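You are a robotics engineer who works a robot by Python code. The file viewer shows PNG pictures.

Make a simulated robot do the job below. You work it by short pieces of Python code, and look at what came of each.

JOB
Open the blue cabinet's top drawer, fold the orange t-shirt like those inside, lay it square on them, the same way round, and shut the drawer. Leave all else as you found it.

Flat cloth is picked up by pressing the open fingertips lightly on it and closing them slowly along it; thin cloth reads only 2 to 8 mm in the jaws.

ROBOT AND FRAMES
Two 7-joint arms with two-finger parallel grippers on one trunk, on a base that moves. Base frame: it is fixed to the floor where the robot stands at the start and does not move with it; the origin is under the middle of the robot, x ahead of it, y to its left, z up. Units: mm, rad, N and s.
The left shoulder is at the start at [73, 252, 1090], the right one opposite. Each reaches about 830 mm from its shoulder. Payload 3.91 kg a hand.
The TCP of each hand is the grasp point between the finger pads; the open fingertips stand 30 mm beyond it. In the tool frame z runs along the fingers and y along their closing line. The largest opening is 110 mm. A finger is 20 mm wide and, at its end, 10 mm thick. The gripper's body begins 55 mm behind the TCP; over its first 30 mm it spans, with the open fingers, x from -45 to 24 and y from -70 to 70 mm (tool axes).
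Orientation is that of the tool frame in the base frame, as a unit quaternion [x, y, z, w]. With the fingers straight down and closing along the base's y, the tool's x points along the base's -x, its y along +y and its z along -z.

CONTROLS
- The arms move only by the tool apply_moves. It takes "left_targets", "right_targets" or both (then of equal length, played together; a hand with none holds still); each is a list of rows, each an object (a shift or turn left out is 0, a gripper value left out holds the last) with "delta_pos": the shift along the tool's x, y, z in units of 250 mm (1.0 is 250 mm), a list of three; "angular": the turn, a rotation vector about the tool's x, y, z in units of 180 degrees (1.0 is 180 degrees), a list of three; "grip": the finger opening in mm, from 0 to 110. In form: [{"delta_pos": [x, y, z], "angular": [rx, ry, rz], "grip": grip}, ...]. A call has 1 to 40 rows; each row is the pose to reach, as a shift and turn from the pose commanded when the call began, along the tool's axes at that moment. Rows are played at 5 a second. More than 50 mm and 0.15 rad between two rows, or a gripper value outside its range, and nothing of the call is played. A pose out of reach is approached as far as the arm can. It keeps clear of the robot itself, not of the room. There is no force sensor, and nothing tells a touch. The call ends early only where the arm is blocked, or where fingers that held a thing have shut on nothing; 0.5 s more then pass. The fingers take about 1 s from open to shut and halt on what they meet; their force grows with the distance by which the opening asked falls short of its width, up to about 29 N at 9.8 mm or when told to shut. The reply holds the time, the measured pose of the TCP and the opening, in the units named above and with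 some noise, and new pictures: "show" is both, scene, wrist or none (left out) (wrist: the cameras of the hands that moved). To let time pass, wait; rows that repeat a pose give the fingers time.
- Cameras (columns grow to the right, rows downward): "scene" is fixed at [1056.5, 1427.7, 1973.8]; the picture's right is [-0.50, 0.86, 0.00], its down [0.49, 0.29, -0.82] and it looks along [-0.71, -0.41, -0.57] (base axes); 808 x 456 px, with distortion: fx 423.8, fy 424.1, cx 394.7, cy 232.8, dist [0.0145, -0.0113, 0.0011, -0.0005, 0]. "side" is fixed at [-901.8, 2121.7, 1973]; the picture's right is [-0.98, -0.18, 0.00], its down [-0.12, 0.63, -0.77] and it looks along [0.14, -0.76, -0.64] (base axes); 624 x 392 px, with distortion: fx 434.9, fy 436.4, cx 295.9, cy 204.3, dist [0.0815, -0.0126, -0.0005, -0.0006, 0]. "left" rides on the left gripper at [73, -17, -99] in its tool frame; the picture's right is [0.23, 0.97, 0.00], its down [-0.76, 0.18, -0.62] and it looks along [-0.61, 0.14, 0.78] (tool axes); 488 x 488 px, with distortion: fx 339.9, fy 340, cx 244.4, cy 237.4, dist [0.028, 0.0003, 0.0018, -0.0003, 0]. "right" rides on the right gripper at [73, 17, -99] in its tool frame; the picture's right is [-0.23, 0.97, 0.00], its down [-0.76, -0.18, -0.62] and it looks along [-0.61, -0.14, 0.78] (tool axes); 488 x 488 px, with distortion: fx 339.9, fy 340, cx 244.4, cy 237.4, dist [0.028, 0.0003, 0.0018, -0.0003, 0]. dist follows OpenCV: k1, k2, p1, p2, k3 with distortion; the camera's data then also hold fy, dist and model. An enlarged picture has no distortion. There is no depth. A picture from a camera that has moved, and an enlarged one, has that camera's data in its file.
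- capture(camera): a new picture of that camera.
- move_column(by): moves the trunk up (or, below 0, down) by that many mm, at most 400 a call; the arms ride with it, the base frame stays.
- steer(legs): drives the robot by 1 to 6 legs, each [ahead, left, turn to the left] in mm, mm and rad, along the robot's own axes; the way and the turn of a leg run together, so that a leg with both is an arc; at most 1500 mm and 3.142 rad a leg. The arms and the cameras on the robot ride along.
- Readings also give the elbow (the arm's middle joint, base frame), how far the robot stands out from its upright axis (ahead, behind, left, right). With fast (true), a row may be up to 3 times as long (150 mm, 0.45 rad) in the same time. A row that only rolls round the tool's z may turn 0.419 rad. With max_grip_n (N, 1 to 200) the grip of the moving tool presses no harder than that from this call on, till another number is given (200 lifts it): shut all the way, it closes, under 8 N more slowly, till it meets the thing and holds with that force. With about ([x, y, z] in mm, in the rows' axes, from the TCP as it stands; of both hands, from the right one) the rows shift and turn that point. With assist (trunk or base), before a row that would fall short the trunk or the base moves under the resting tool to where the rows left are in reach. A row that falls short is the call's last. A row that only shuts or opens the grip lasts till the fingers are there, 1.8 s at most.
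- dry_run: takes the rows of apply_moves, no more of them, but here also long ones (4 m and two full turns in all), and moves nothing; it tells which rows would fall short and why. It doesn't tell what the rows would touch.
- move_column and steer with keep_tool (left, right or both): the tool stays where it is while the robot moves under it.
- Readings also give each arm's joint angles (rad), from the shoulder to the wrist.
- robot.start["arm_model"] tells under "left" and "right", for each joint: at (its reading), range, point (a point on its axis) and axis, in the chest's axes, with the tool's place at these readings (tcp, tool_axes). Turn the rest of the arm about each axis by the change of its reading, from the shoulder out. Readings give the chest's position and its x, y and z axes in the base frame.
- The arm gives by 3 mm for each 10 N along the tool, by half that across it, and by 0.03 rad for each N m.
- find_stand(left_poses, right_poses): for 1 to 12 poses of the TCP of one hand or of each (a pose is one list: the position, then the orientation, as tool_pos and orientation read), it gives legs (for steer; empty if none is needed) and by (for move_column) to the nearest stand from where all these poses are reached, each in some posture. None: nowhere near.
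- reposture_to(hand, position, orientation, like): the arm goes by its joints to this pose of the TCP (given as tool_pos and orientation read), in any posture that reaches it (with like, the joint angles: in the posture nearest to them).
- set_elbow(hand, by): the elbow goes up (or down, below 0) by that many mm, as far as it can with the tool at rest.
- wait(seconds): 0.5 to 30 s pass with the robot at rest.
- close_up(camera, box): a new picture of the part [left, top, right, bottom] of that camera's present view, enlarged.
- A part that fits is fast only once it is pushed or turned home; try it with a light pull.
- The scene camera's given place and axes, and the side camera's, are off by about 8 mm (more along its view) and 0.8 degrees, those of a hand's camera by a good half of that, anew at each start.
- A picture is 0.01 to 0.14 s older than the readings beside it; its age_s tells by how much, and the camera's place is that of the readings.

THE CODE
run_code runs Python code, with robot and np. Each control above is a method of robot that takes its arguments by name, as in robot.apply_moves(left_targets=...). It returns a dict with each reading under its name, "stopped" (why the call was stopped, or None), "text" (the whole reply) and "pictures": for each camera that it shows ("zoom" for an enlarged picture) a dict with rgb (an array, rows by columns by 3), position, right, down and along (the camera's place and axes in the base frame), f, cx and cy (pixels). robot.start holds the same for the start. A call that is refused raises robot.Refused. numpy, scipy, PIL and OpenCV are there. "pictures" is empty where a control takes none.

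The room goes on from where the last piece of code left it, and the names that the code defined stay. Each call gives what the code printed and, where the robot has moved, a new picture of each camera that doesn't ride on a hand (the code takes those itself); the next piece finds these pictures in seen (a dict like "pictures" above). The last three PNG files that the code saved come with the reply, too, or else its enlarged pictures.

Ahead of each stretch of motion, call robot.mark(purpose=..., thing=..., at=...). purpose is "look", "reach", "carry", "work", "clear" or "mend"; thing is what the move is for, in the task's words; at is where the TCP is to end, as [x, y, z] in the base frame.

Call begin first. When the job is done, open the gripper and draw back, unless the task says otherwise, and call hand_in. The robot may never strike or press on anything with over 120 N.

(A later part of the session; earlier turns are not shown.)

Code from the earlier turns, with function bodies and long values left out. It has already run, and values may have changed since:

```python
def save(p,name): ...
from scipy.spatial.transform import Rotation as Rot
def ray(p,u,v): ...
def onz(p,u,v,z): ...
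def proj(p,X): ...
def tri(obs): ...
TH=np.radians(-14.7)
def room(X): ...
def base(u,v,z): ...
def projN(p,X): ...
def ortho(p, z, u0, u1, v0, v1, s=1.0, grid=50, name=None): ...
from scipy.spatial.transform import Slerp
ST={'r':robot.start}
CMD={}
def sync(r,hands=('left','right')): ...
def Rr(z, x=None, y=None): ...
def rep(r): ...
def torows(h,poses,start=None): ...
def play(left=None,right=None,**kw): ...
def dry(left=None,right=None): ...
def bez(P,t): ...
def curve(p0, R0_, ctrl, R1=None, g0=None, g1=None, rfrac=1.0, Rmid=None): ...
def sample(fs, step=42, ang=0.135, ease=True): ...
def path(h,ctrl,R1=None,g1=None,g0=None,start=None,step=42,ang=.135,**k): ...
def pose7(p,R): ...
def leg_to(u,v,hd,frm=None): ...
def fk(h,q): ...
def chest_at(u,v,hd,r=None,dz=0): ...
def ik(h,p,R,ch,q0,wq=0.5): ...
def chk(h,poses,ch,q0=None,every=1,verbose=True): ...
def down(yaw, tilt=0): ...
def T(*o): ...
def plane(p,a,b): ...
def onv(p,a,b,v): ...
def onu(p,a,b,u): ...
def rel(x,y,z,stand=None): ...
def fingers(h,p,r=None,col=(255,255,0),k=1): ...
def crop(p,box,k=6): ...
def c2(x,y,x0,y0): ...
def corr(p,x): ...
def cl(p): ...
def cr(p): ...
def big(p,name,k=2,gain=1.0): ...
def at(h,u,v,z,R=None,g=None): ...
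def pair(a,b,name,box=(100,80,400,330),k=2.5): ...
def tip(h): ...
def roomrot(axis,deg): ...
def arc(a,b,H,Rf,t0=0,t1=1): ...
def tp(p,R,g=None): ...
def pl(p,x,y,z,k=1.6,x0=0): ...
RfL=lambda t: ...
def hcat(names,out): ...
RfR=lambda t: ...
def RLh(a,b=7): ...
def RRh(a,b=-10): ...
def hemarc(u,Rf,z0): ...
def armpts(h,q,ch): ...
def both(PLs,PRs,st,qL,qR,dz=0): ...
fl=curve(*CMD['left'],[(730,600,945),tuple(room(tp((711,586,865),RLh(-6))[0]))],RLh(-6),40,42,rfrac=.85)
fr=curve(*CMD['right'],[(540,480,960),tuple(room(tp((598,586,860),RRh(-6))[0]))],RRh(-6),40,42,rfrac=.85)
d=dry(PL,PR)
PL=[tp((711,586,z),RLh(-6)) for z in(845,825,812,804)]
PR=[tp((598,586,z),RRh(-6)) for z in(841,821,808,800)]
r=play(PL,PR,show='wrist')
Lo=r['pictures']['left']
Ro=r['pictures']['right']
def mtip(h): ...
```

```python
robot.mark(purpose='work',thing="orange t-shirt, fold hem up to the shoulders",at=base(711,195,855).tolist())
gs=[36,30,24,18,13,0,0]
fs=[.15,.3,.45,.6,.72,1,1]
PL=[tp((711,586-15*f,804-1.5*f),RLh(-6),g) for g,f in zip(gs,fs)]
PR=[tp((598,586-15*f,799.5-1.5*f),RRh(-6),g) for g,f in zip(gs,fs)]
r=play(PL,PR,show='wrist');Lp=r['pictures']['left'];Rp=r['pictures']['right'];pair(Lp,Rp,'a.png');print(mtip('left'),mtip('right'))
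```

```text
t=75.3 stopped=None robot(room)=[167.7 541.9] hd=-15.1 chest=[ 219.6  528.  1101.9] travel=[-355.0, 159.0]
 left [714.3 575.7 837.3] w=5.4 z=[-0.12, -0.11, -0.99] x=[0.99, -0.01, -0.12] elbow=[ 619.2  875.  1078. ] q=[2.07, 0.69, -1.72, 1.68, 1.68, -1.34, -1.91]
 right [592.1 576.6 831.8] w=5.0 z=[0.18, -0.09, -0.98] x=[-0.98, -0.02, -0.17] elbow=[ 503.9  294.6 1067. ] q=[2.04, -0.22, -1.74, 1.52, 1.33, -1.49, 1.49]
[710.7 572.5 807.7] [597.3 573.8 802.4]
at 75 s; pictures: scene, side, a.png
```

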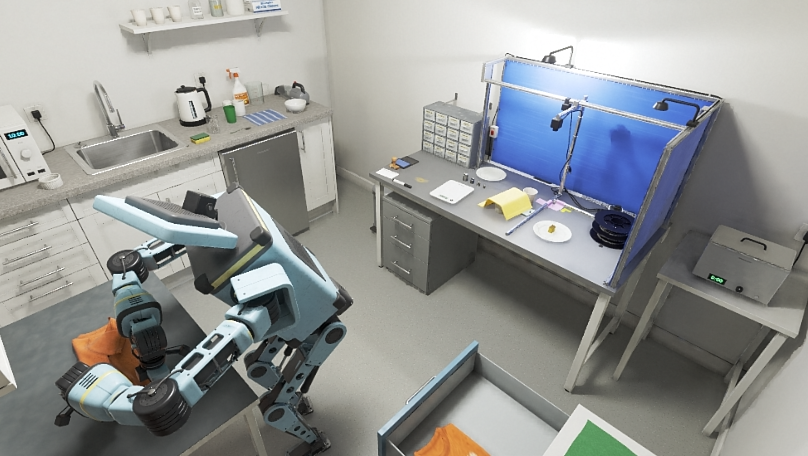

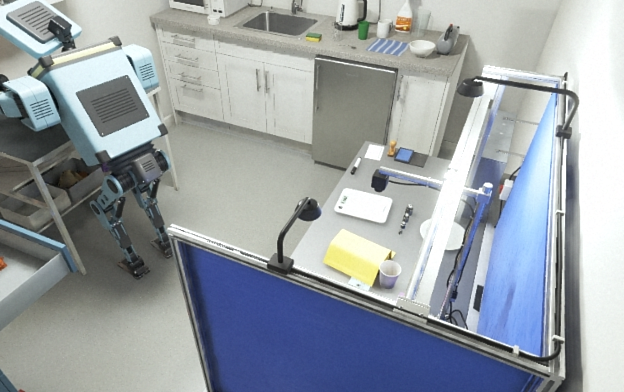

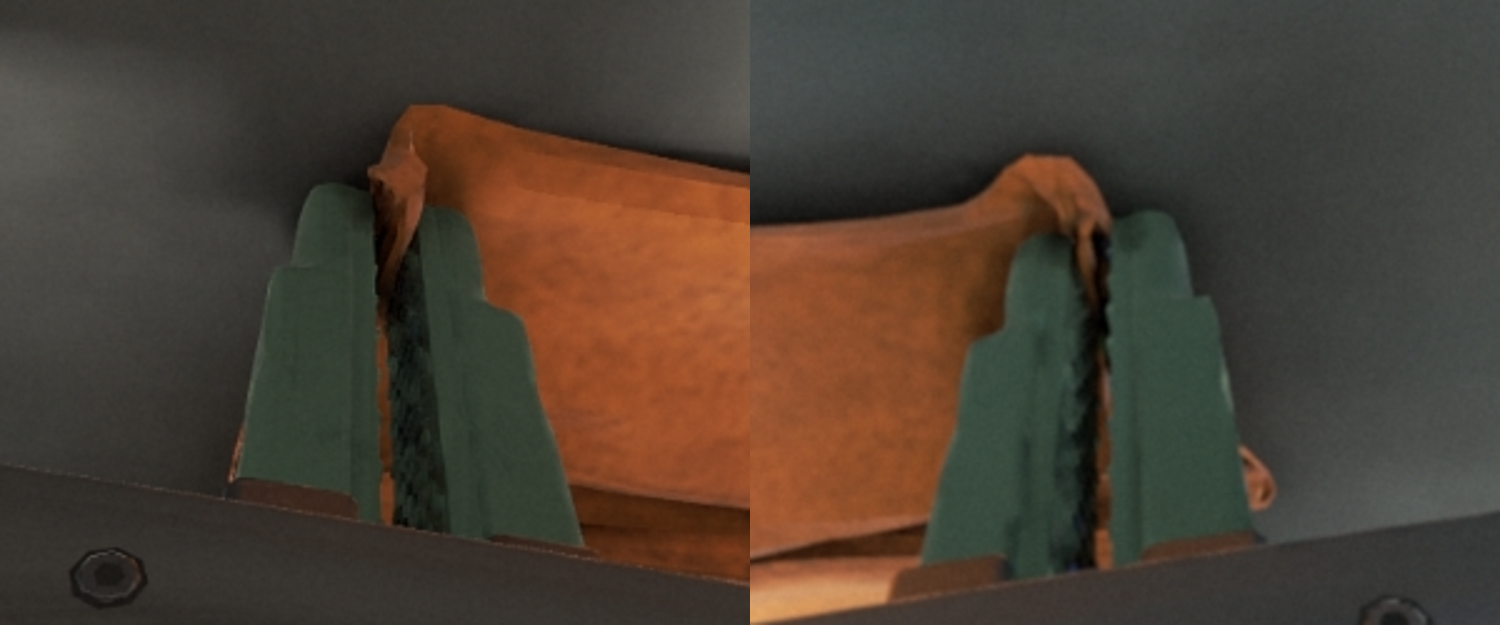

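```python
def tipcurve(P,Rf):
    def f(t):
        R=Rf(t);return base(*bez(P,t))-R.apply([0,0,30]),R,None
    return f
fl=tipcurve([(711,571,808),(711,555,900),(711,482,950)],lambda t:RLh(-6+10*t))
fr=tipcurve([(598,571,803),(598,555,895),(598,482,945)],lambda t:RRh(-6+10*t))
PL,PR=sample([fl,fr],step=24)
d=dry(PL,PR)
if 'every row' in d['text']:
    r=play(PL,PR,show='wrist');Lq=r['pictures']['left'];Rq=r['pictures']['right'];pair(Lq,Rq,'a.png',box=(0,0,488,340),k=1.6)
    z2=robot.close_up(camera='side',box=[0,70,130,150])['pictures']['zoom'];save(z2,'c.png')
    z=robot.close_up(camera='scene',box=[50,300,190,440])['pictures']['zoom'];save(z,'b.png')
```

```text
DRY: every row is in reach
t=77.4 stopped=None robot(room)=[167.7 541.8] hd=-15.2 chest=[ 221.   527.2 1101.4] travel=[-355.0, 159.0]
 left [714.4 479.5 979.8] w=3.4 z=[-0.12, 0.07, -0.99] x=[0.99, 0.01, -0.12] elbow=[ 632.7  756.2 1152. ] q=[2.29, 0.32, -1.63, 1.38, 1.85, -1.7, -1.81]
 right [593.  479.4 974.8] w=4.5 z=[0.17, 0.06, -0.98] x=[-0.98, 0.01, -0.17] elbow=[ 484.6  170.5 1126.1] q=[2.19, 0.16, -1.45, 1.83, 1.53, -1.58, 1.41]
at 78 s; pictures: scene, side, a.png, c.png, b.png
```

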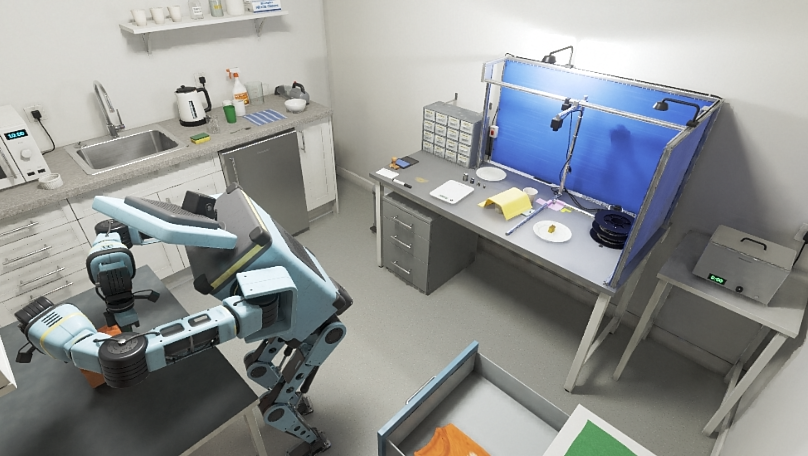

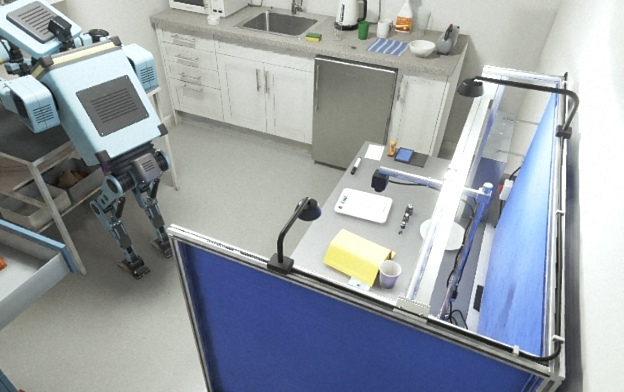

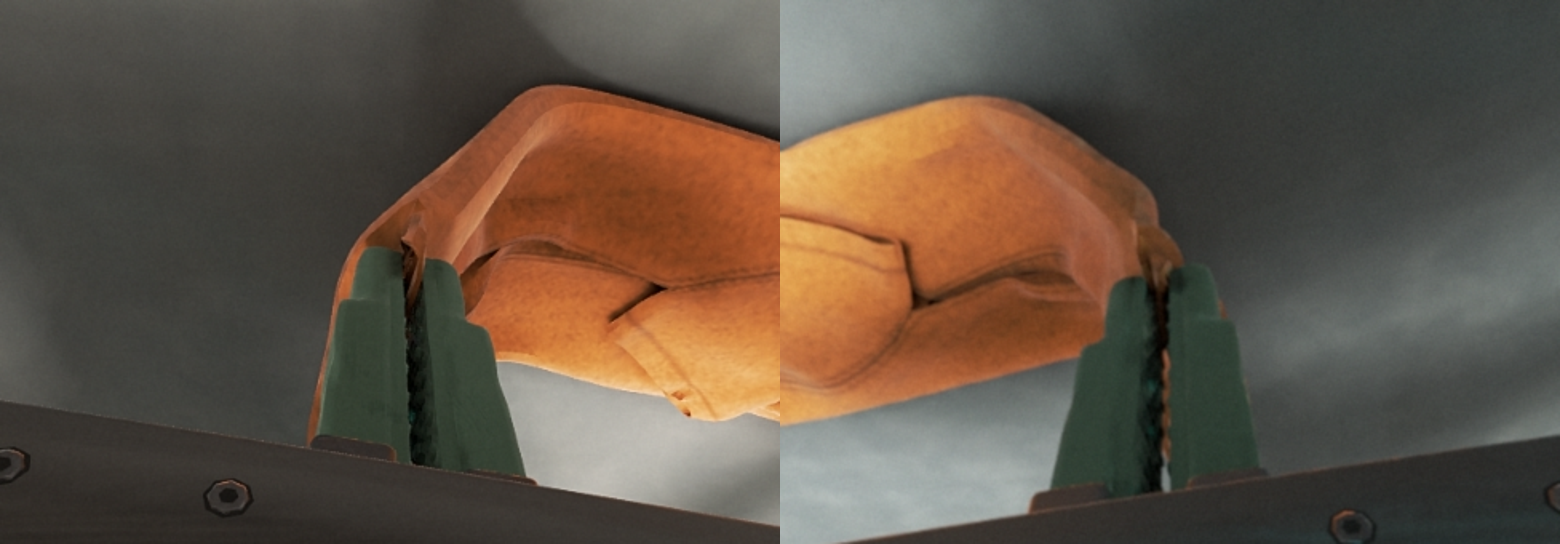

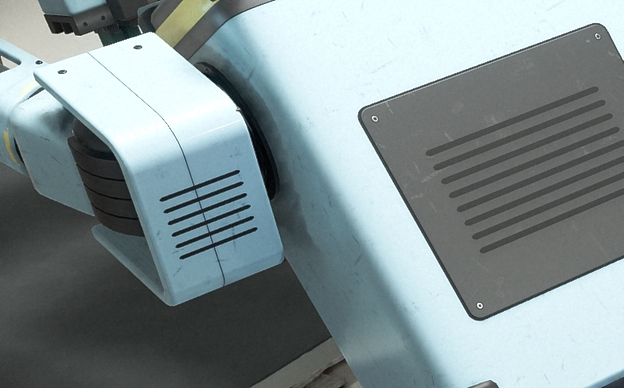

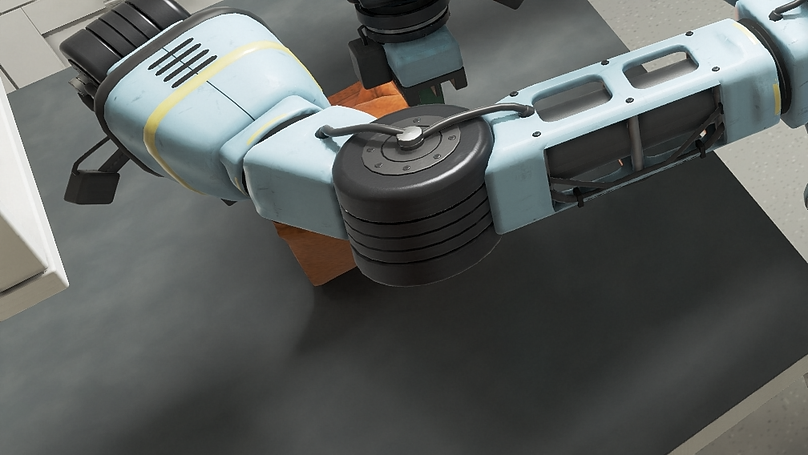

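```python
x,y,h=ST['r']['robot x, y, heading'];p=room([x,y,0])
r=robot.steer(legs=[leg_to(p[0],p[1]-195,np.degrees(h-TH))]);sync(r);rep(r);print(mtip('left'),mtip('right'))
Lr=robot.capture(camera='left')['pictures']['left'];Rr_=robot.capture(camera='right')['pictures']['right'];pair(Lr,Rr_,'a.png',box=(0,0,488,340),k=1.6)
a=ortho(cl(Lr),812,520,820,120,450,s=2,grid=25,name='t1.png');b=ortho(cr(Rr_),808,520,820,120,450,s=2,grid=25,name='t2.png');hcat(['t1.png','t2.png'],'c.png')
```

```text
t=79.8 stopped=None robot(room)=[165.4 340.3] hd=-15.6 chest=[ 219.6  326.9 1101.5] travel=[-356.0, 159.0]
 left [712.8 277.8 979.8] w=3.4 z=[-0.12, 0.07, -0.99] x=[0.99, 0.01, -0.12] elbow=[ 632.6  555.8 1152. ] q=[2.29, 0.33, -1.63, 1.38, 1.85, -1.7, -1.81]
 right [591.3 278.5 974.3] w=4.5 z=[0.17, 0.06, -0.98] x=[-0.98, 0.01, -0.17] elbow=[ 482.3  -29.6 1125.9] q=[2.19, 0.16, -1.45, 1.83, 1.53, -1.58, 1.41]
[709.1 279.9 950.1] [596.5 280.4 944.8]
at 80 s; pictures: scene, side, a.png, c.png
```

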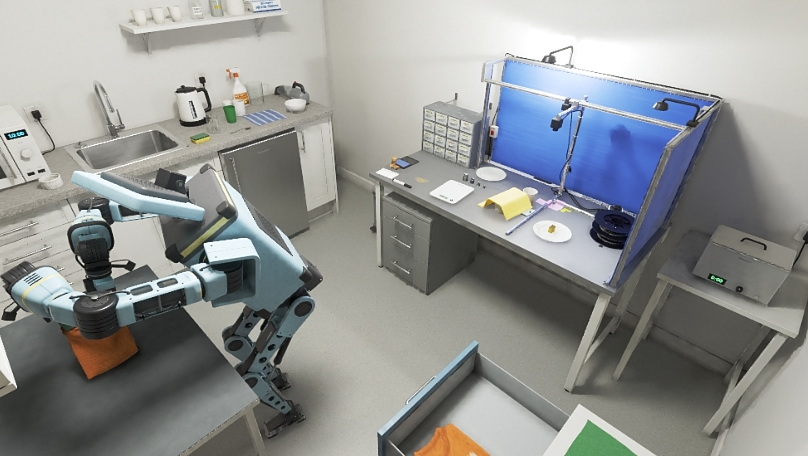

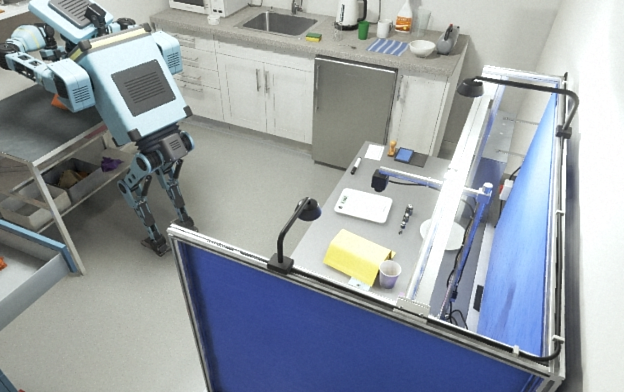

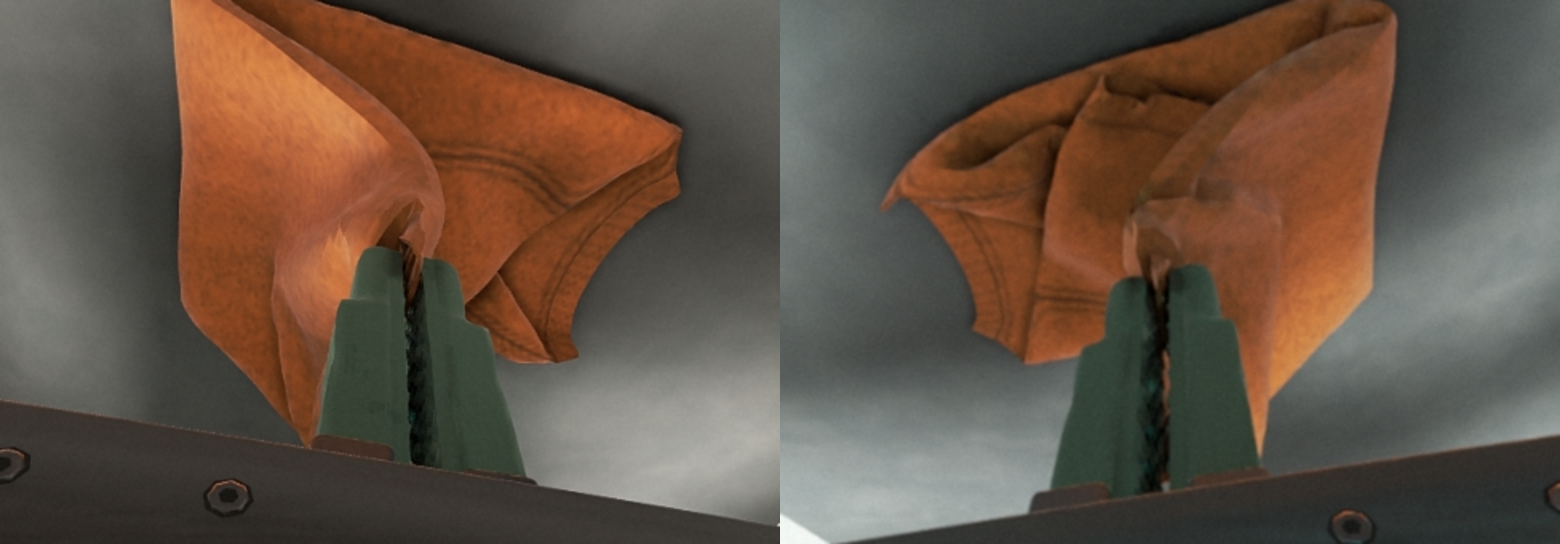

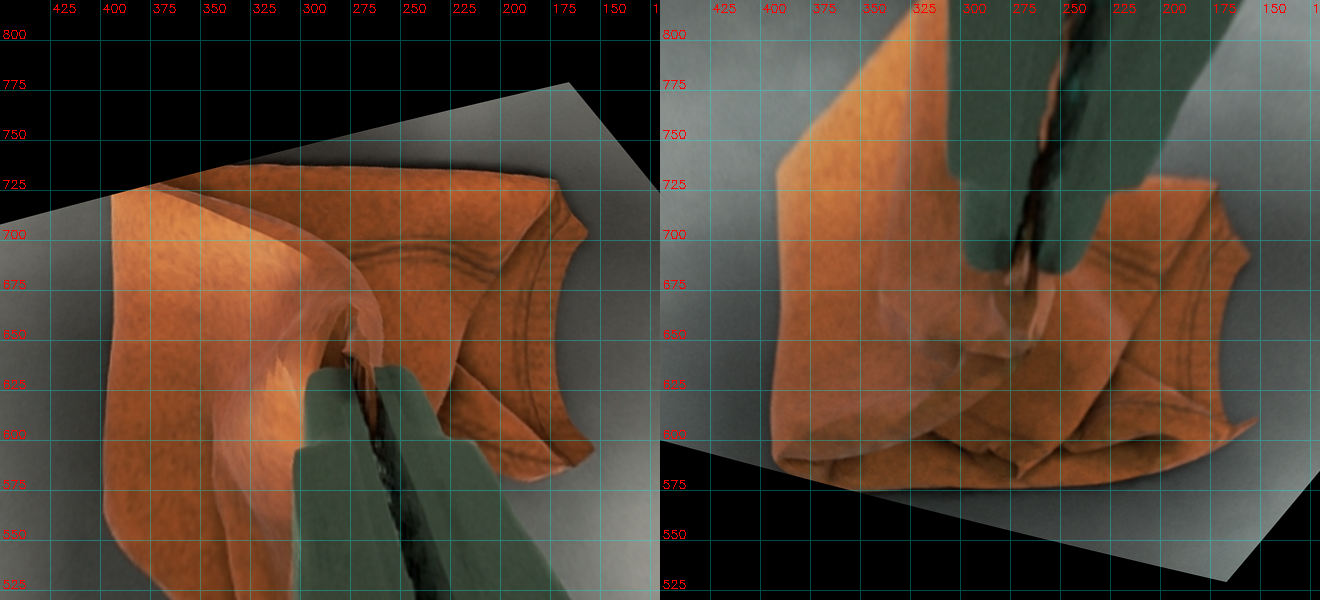

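```python
def from_now(h,ctrl,R1):
    R0_=CMD[h][1];sl=Slerp([0,1],Rot.concatenate([R0_,R1]))
    return tipcurve([tip(h)]+ctrl,lambda t:sl(t))
fl=from_now('left',[(710,207,905),(710,193,828)],RLh(14));fr=from_now('right',[(598,207,900),(598,193,826)],RRh(14))
PL,PR=sample([fl,fr],step=20)
d=dry(PL,PR)
if 'every row' in d['text']:
    r=play(PL,PR,show='wrist');Ls=r['pictures']['left'];Rs=r['pictures']['right'];pair(Ls,Rs,'a.png',box=(0,0,488,340),k=1.6)
    z=robot.close_up(camera='scene',box=[50,300,160,390])['pictures']['zoom'];save(z,'b.png');ortho(z,825,520,820,100,450,s=2,grid=25,name='c.png')
```

```text
DRY: every row is in reach
t=82.4 stopped=None robot(room)=[165.5 340.7] hd=-15.6 chest=[ 219.8  328.3 1101.9] travel=[-356.0, 159.0]
 left [713.8 186.9 857. ] w=3.4 z=[-0.12, 0.24, -0.96] x=[0.99, 0.03, -0.11] elbow=[ 603.   416.7 1083.1] q=[2.09, -0.11, -1.77, 0.84, 1.73, -1.68, -1.91]
 right [593.1 187.  855.2] w=4.5 z=[0.17, 0.23, -0.96] x=[-0.98, 0.04, -0.17] elbow=[ 420.5 -132.7 1037.9] q=[1.92, 0.52, -1.54, 1.99, 1.32, -1.3, 1.23]
at 82 s; pictures: scene, side, a.png, b.png, c.png
```

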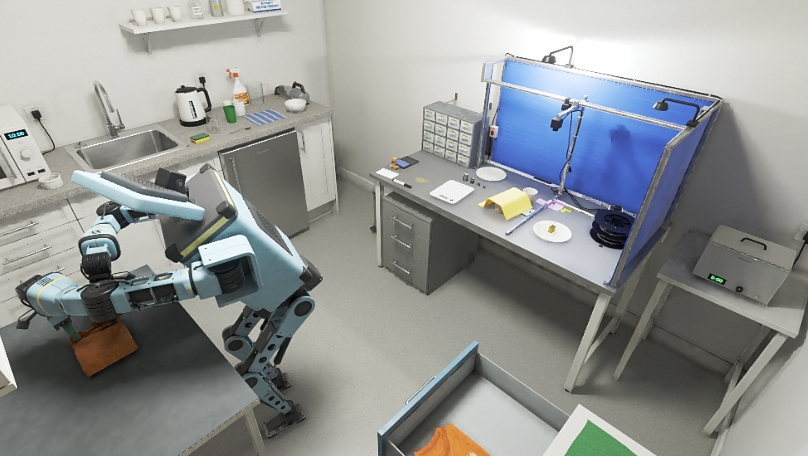

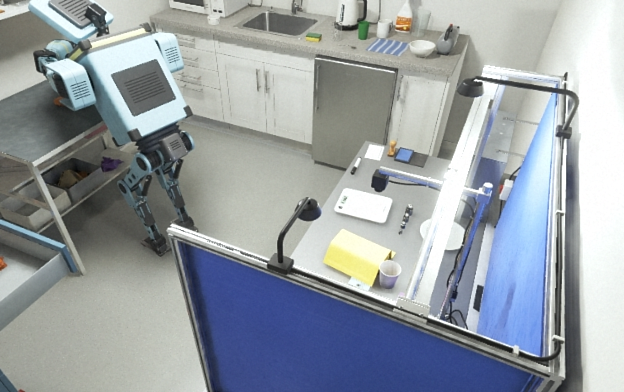

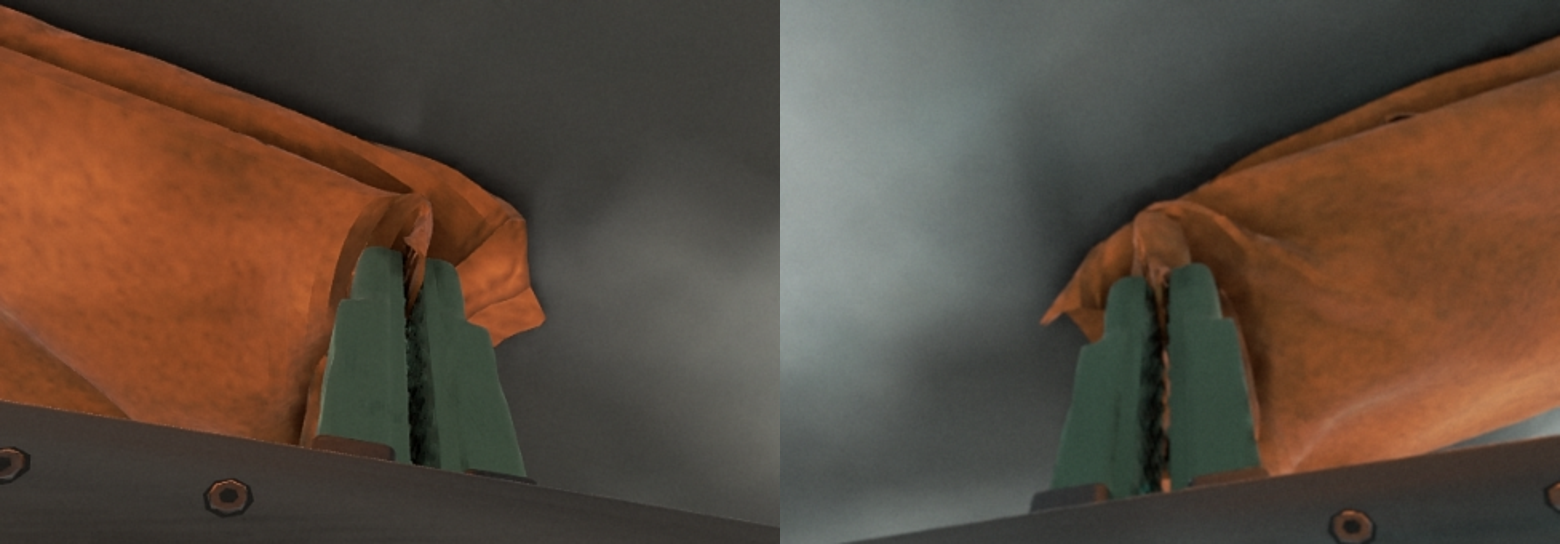

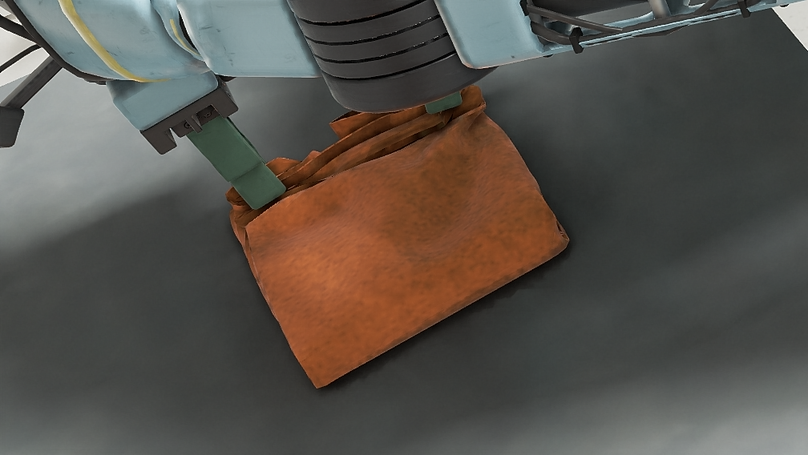

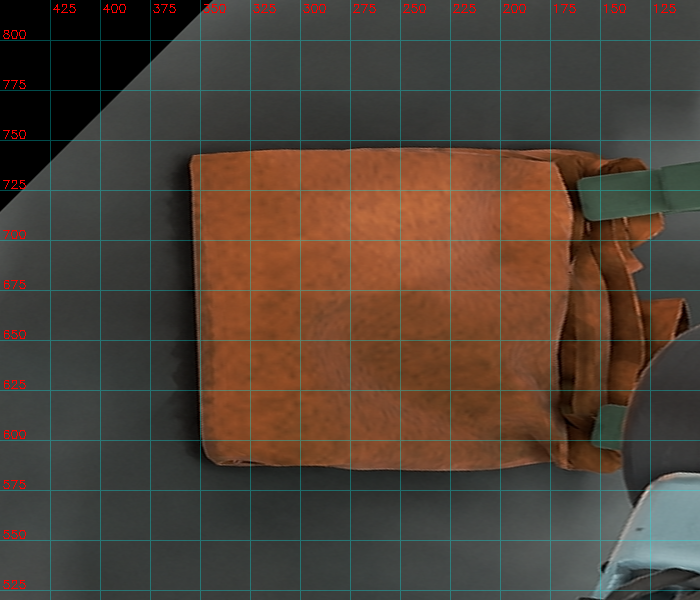

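```python
robot.mark(purpose='clear',thing="orange t-shirt, hem",at=base(710,165,905).tolist())
PL=[tp((710,187,828),RLh(14),17),tp((710,179,831),RLh(14),30),tp((710,172,842),RLh(13),42),tp((710,170,862),RLh(12),52),tp((710,172,878),RLh(11),56)]
PR=[tp((598,187,826),RRh(14),17),tp((598,179,829),RRh(14),30),tp((598,172,840),RRh(13),42),tp((598,170,860),RRh(12),52),tp((598,172,876),RRh(11),56)]
d=dry(PL,PR)
if 'every row' in d['text']:
    r=play(PL,PR,show='wrist');Lt=r['pictures']['left'];Rt=r['pictures']['right'];pair(Lt,Rt,'a.png',box=(0,0,488,340),k=1.6)
    z=robot.close_up(camera='scene',box=[60,305,150,385])['pictures']['zoom'];save(z,'b.png');ZP=z
    a=ortho(cl(Lt),820,520,820,120,400,s=2.4,grid=25,name='t1.png');b=ortho(cr(Rt),816,520,820,120,400,s=2.4,grid=25,name='t2.png');hcat(['t1.png','t2.png'],'c.png')
```

```text
DRY: every row is in reach
t=84.0 stopped=None robot(room)=[165.5 340.7] hd=-15.6 chest=[ 219.9  328.1 1101.8] travel=[-356.0, 159.0]
 left [714.2 167.1 907.7] w=56.2 z=[-0.12, 0.19, -0.97] x=[0.99, 0.02, -0.12] elbow=[ 597.3  406.8 1104.9] q=[2.15, -0.14, -1.69, 0.79, 1.74, -1.74, -1.93]
 right [593.4 167.5 904.8] w=55.7 z=[0.17, 0.19, -0.97] x=[-0.98, 0.03, -0.17] elbow=[ 417.2 -140.5 1067. ] q=[2.01, 0.55, -1.48, 2.01, 1.43, -1.4, 1.21]
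at 84 s; pictures: scene, side, a.png, b.png, c.png
```

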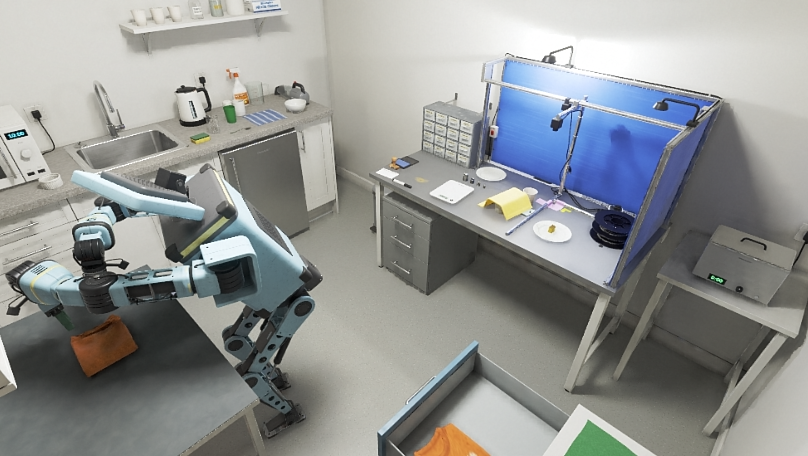

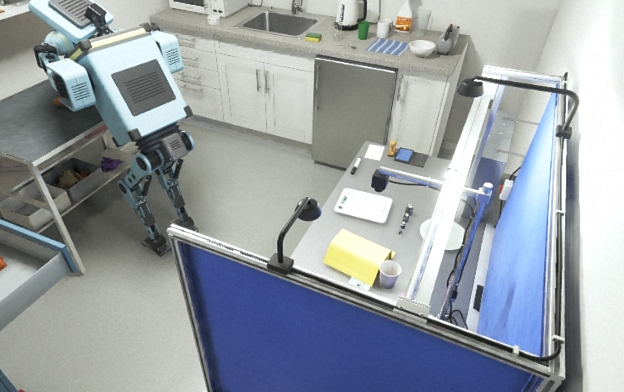

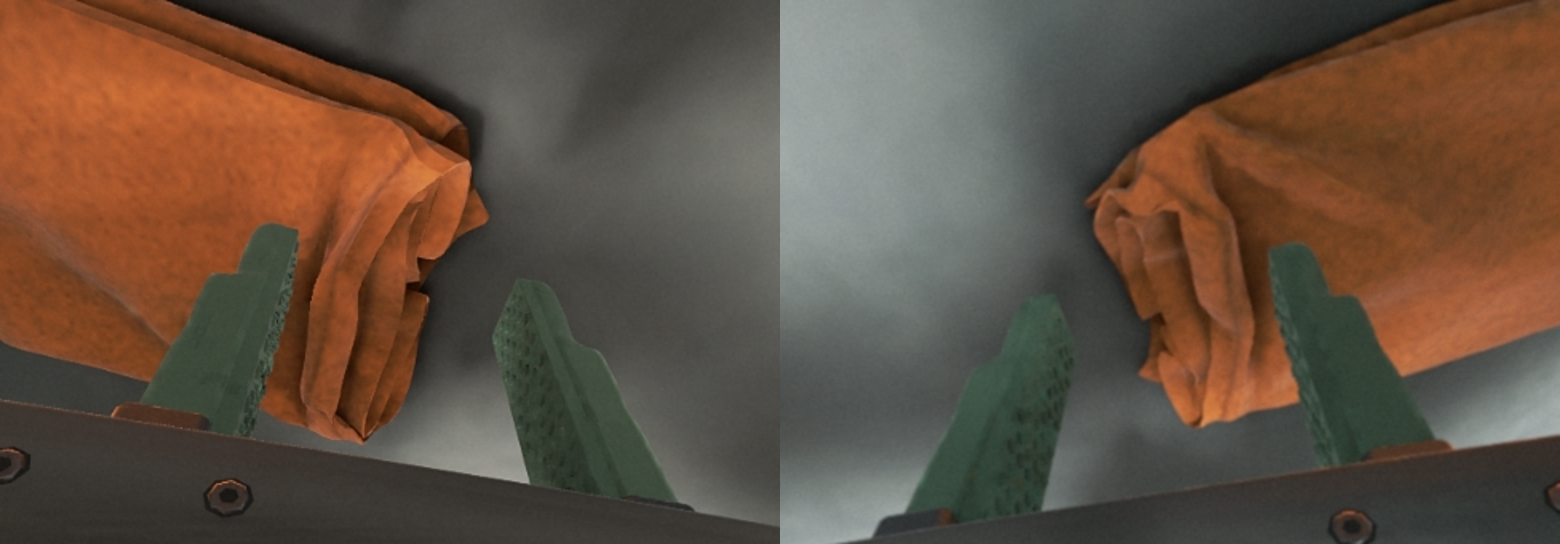

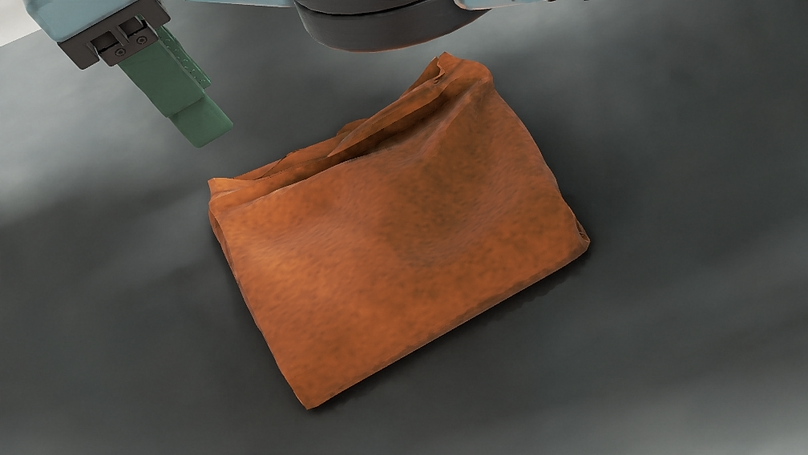

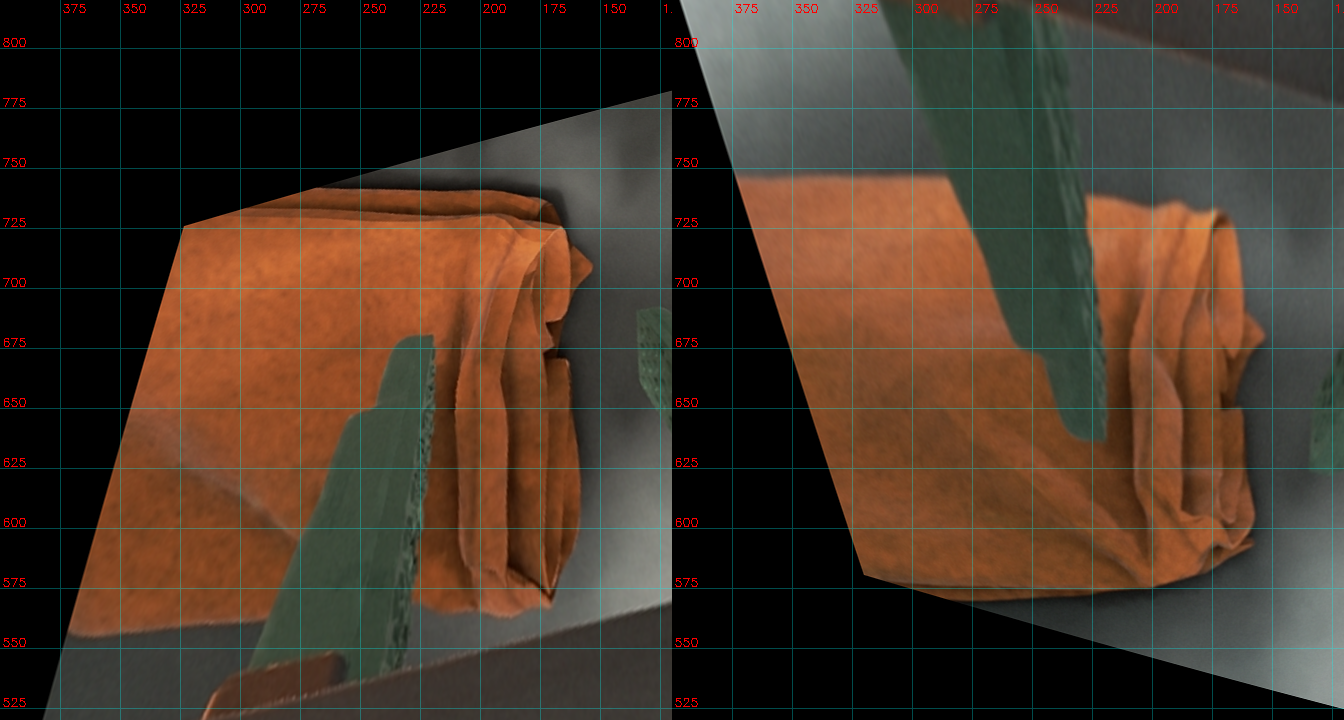

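```python
robot.mark(purpose='reach',thing="folded orange t-shirt, shoulder end",at=base(714,170,838).tolist())
PL=[tp((713,171,858),RLh(9),52)]+[tp((714,171,z),RLh(7),52) for z in(838,822,812,805)]
PR=[tp((601,171,855),RRh(9),52)]+[tp((603,171,z),RRh(7),52) for z in(834,818,808,800.5)]
d=dry(PL,PR)
if 'every row' in d['text']:
    r=play(PL,PR,show='wrist');Lu=r['pictures']['left'];Ru=r['pictures']['right'];pair(Lu,Ru,'a.png');print(mtip('left'),mtip('right'))
```

```text
DRY: every row is in reach
t=85.5 stopped=None robot(room)=[165.5 340.7] hd=-15.6 chest=[ 219.2  328.5 1101.5] travel=[-356.0, 159.0]
 left [718.5 168.7 838.8] w=52.0 z=[-0.12, 0.12, -0.99] x=[0.99, 0.02, -0.12] elbow=[ 601.6  417.3 1069. ] q=[2.05, -0.1, -1.74, 0.82, 1.71, -1.58, -1.94]
 right [598.6 168.7 833.9] w=51.7 z=[0.18, 0.12, -0.98] x=[-0.98, 0.02, -0.18] elbow=[ 423.5 -128.6 1036. ] q=[1.92, 0.5, -1.59, 1.96, 1.26, -1.35, 1.21]
[715.  172.3 809.2] [603.9 172.4 804.6]
at 86 s; pictures: scene, side, a.png
```

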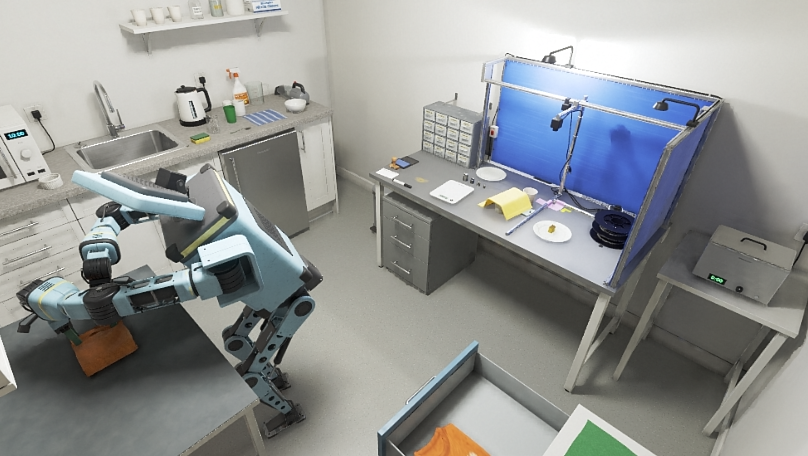

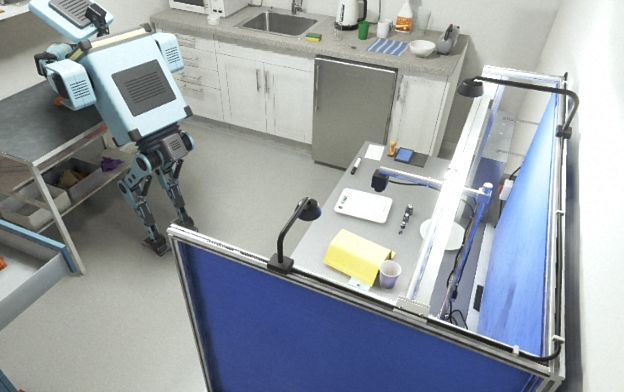

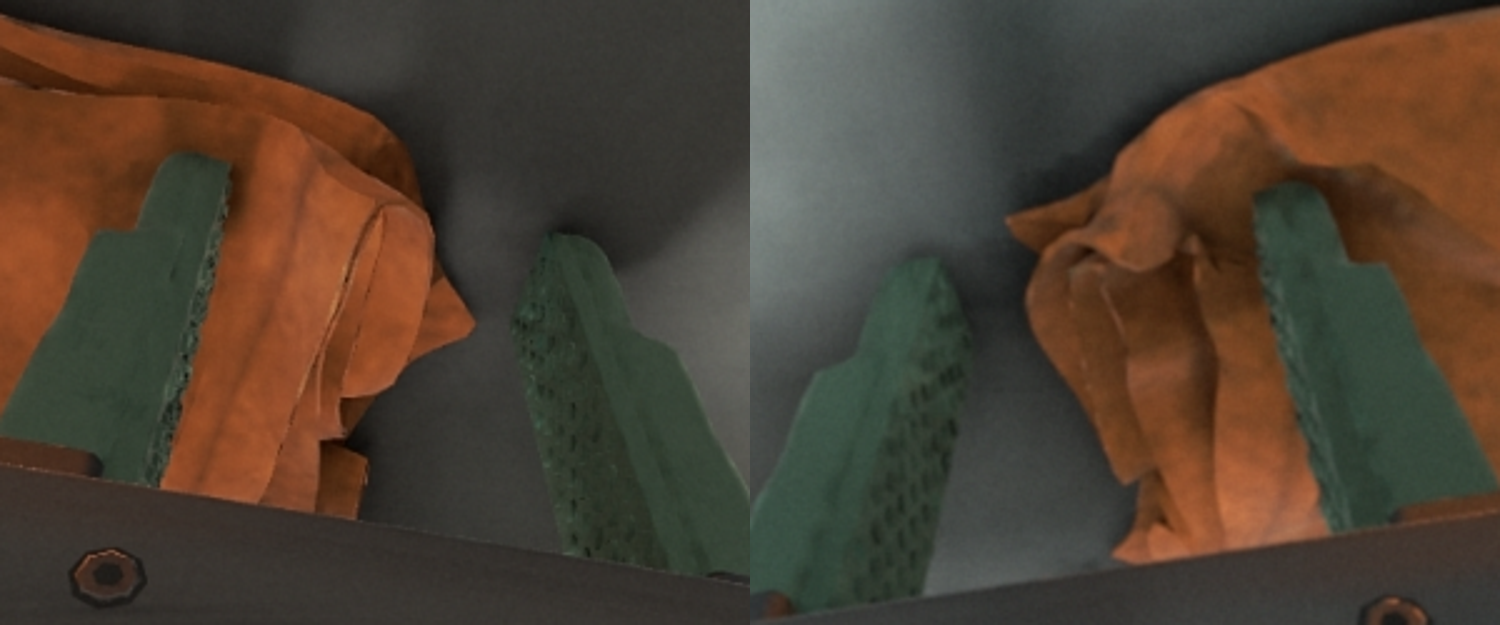

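```python
robot.mark(purpose='carry',thing="folded orange t-shirt to the stack in the top drawer",at=base(117,1275,835).tolist())
gs=[46,40,34,28,22,16,0,0]
fs=[.13,.26,.4,.53,.66,.8,1,1]
PL=[tp((714,171+19*f,805-2.5*f),RLh(7+2*f),g) for g,f in zip(gs,fs)]
PR=[tp((602,171+19*f,800.5-2.5*f),RRh(7+2*f),g) for g,f in zip(gs,fs)]
r=play(PL,PR,show='wrist');Lv=r['pictures']['left'];Rv=r['pictures']['right'];pair(Lv,Rv,'a.png');print(mtip('left'),mtip('right'))
z=robot.close_up(camera='scene',box=[60,305,150,385])['pictures']['zoom'];save(z,'b.png')
```

```text
t=87.9 stopped=None robot(room)=[165.5 340.7] hd=-15.6 chest=[ 218.6  328.4 1101. ] travel=[-356.0, 159.0]
 left [718.3 185.2 839.5] w=6.6 z=[-0.11, 0.15, -0.98] x=[0.99, 0.02, -0.11] elbow=[ 609.7  430.8 1072. ] q=[2.06, -0.06, -1.74, 0.9, 1.7, -1.6, -1.91]
 right [597.3 184.8 834.2] w=5.3 z=[0.18, 0.15, -0.97] x=[-0.98, 0.03, -0.17] elbow=[ 429.7 -120.9 1035.2] q=[1.92, 0.47, -1.59, 1.95, 1.27, -1.33, 1.25]
[715.  189.9 810. ] [602.6 189.4 805. ]
at 88 s; pictures: scene, side, a.png, b.png
```

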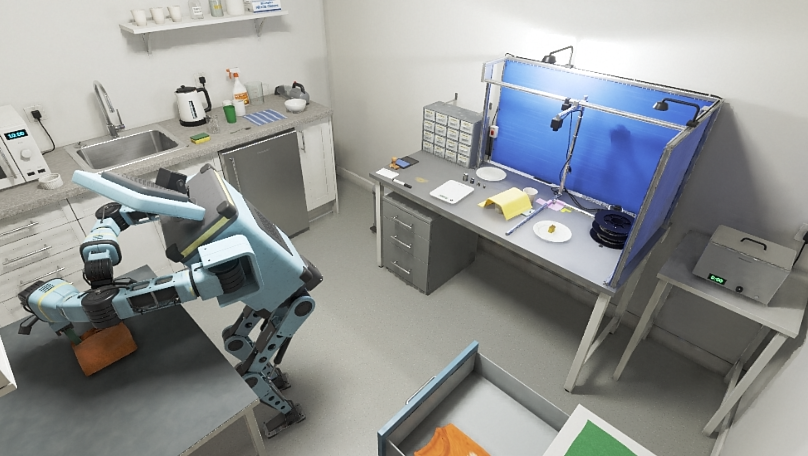

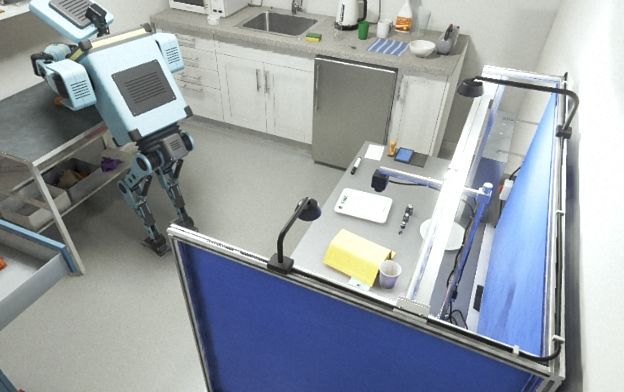

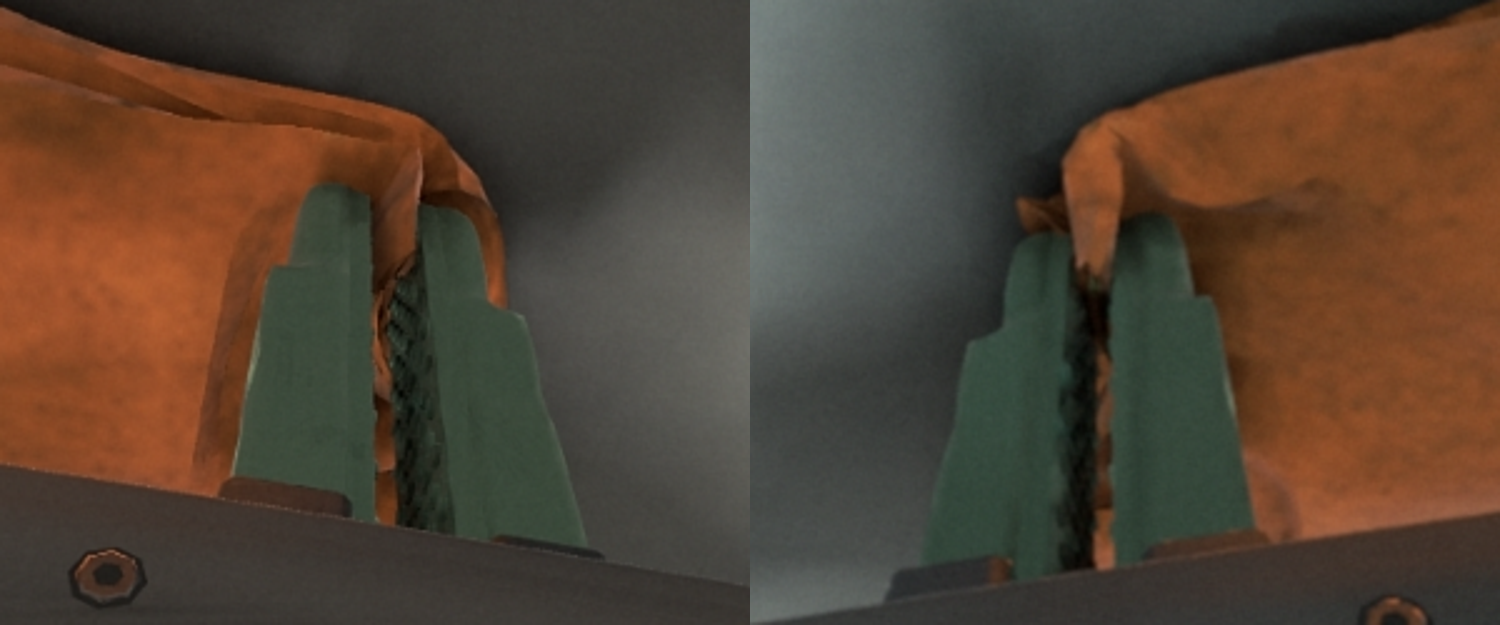

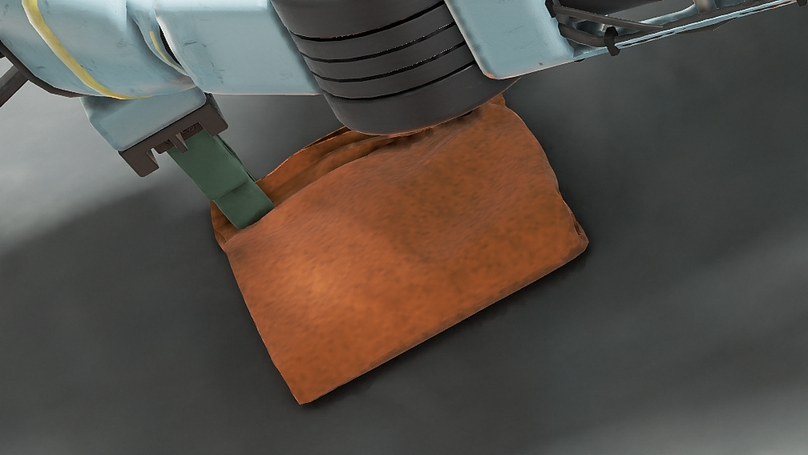

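```python
PL=[tp((714,191+dv,z),RLh(9)) for dv,z in((0,812),(1,824),(3,838),(5,848))]
PR=[tp((602,191+dv,z-5),RRh(9)) for dv,z in((0,812),(1,824),(3,838),(5,848))]
r=play(PL,PR,show='wrist');Lw=r['pictures']['left'];Rw=r['pictures']['right'];pair(Lw,Rw,'a.png',box=(60,20,440,330),k=2)
z=robot.close_up(camera='scene',box=[60,305,150,385])['pictures']['zoom'];save(z,'b.png')
```

```text
t=89.1 stopped=None robot(room)=[165.5 340.7] hd=-15.6 chest=[ 219.9  328.1 1101.7] travel=[-356.0, 159.0]
 left [717.3 192.5 878.1] w=4.6 z=[-0.12, 0.15, -0.98] x=[0.99, 0.02, -0.12] elbow=[ 614.7  443.5 1097. ] q=[2.13, -0.02, -1.74, 0.97, 1.75, -1.64, -1.89]
 right [597.  192.8 873.1] w=5.0 z=[0.17, 0.15, -0.97] x=[-0.99, 0.03, -0.17] elbow=[ 436.1 -117.2 1053.7] q=[1.98, 0.45, -1.54, 1.96, 1.35, -1.39, 1.26]
at 89 s; pictures: scene, side, a.png, b.png
```

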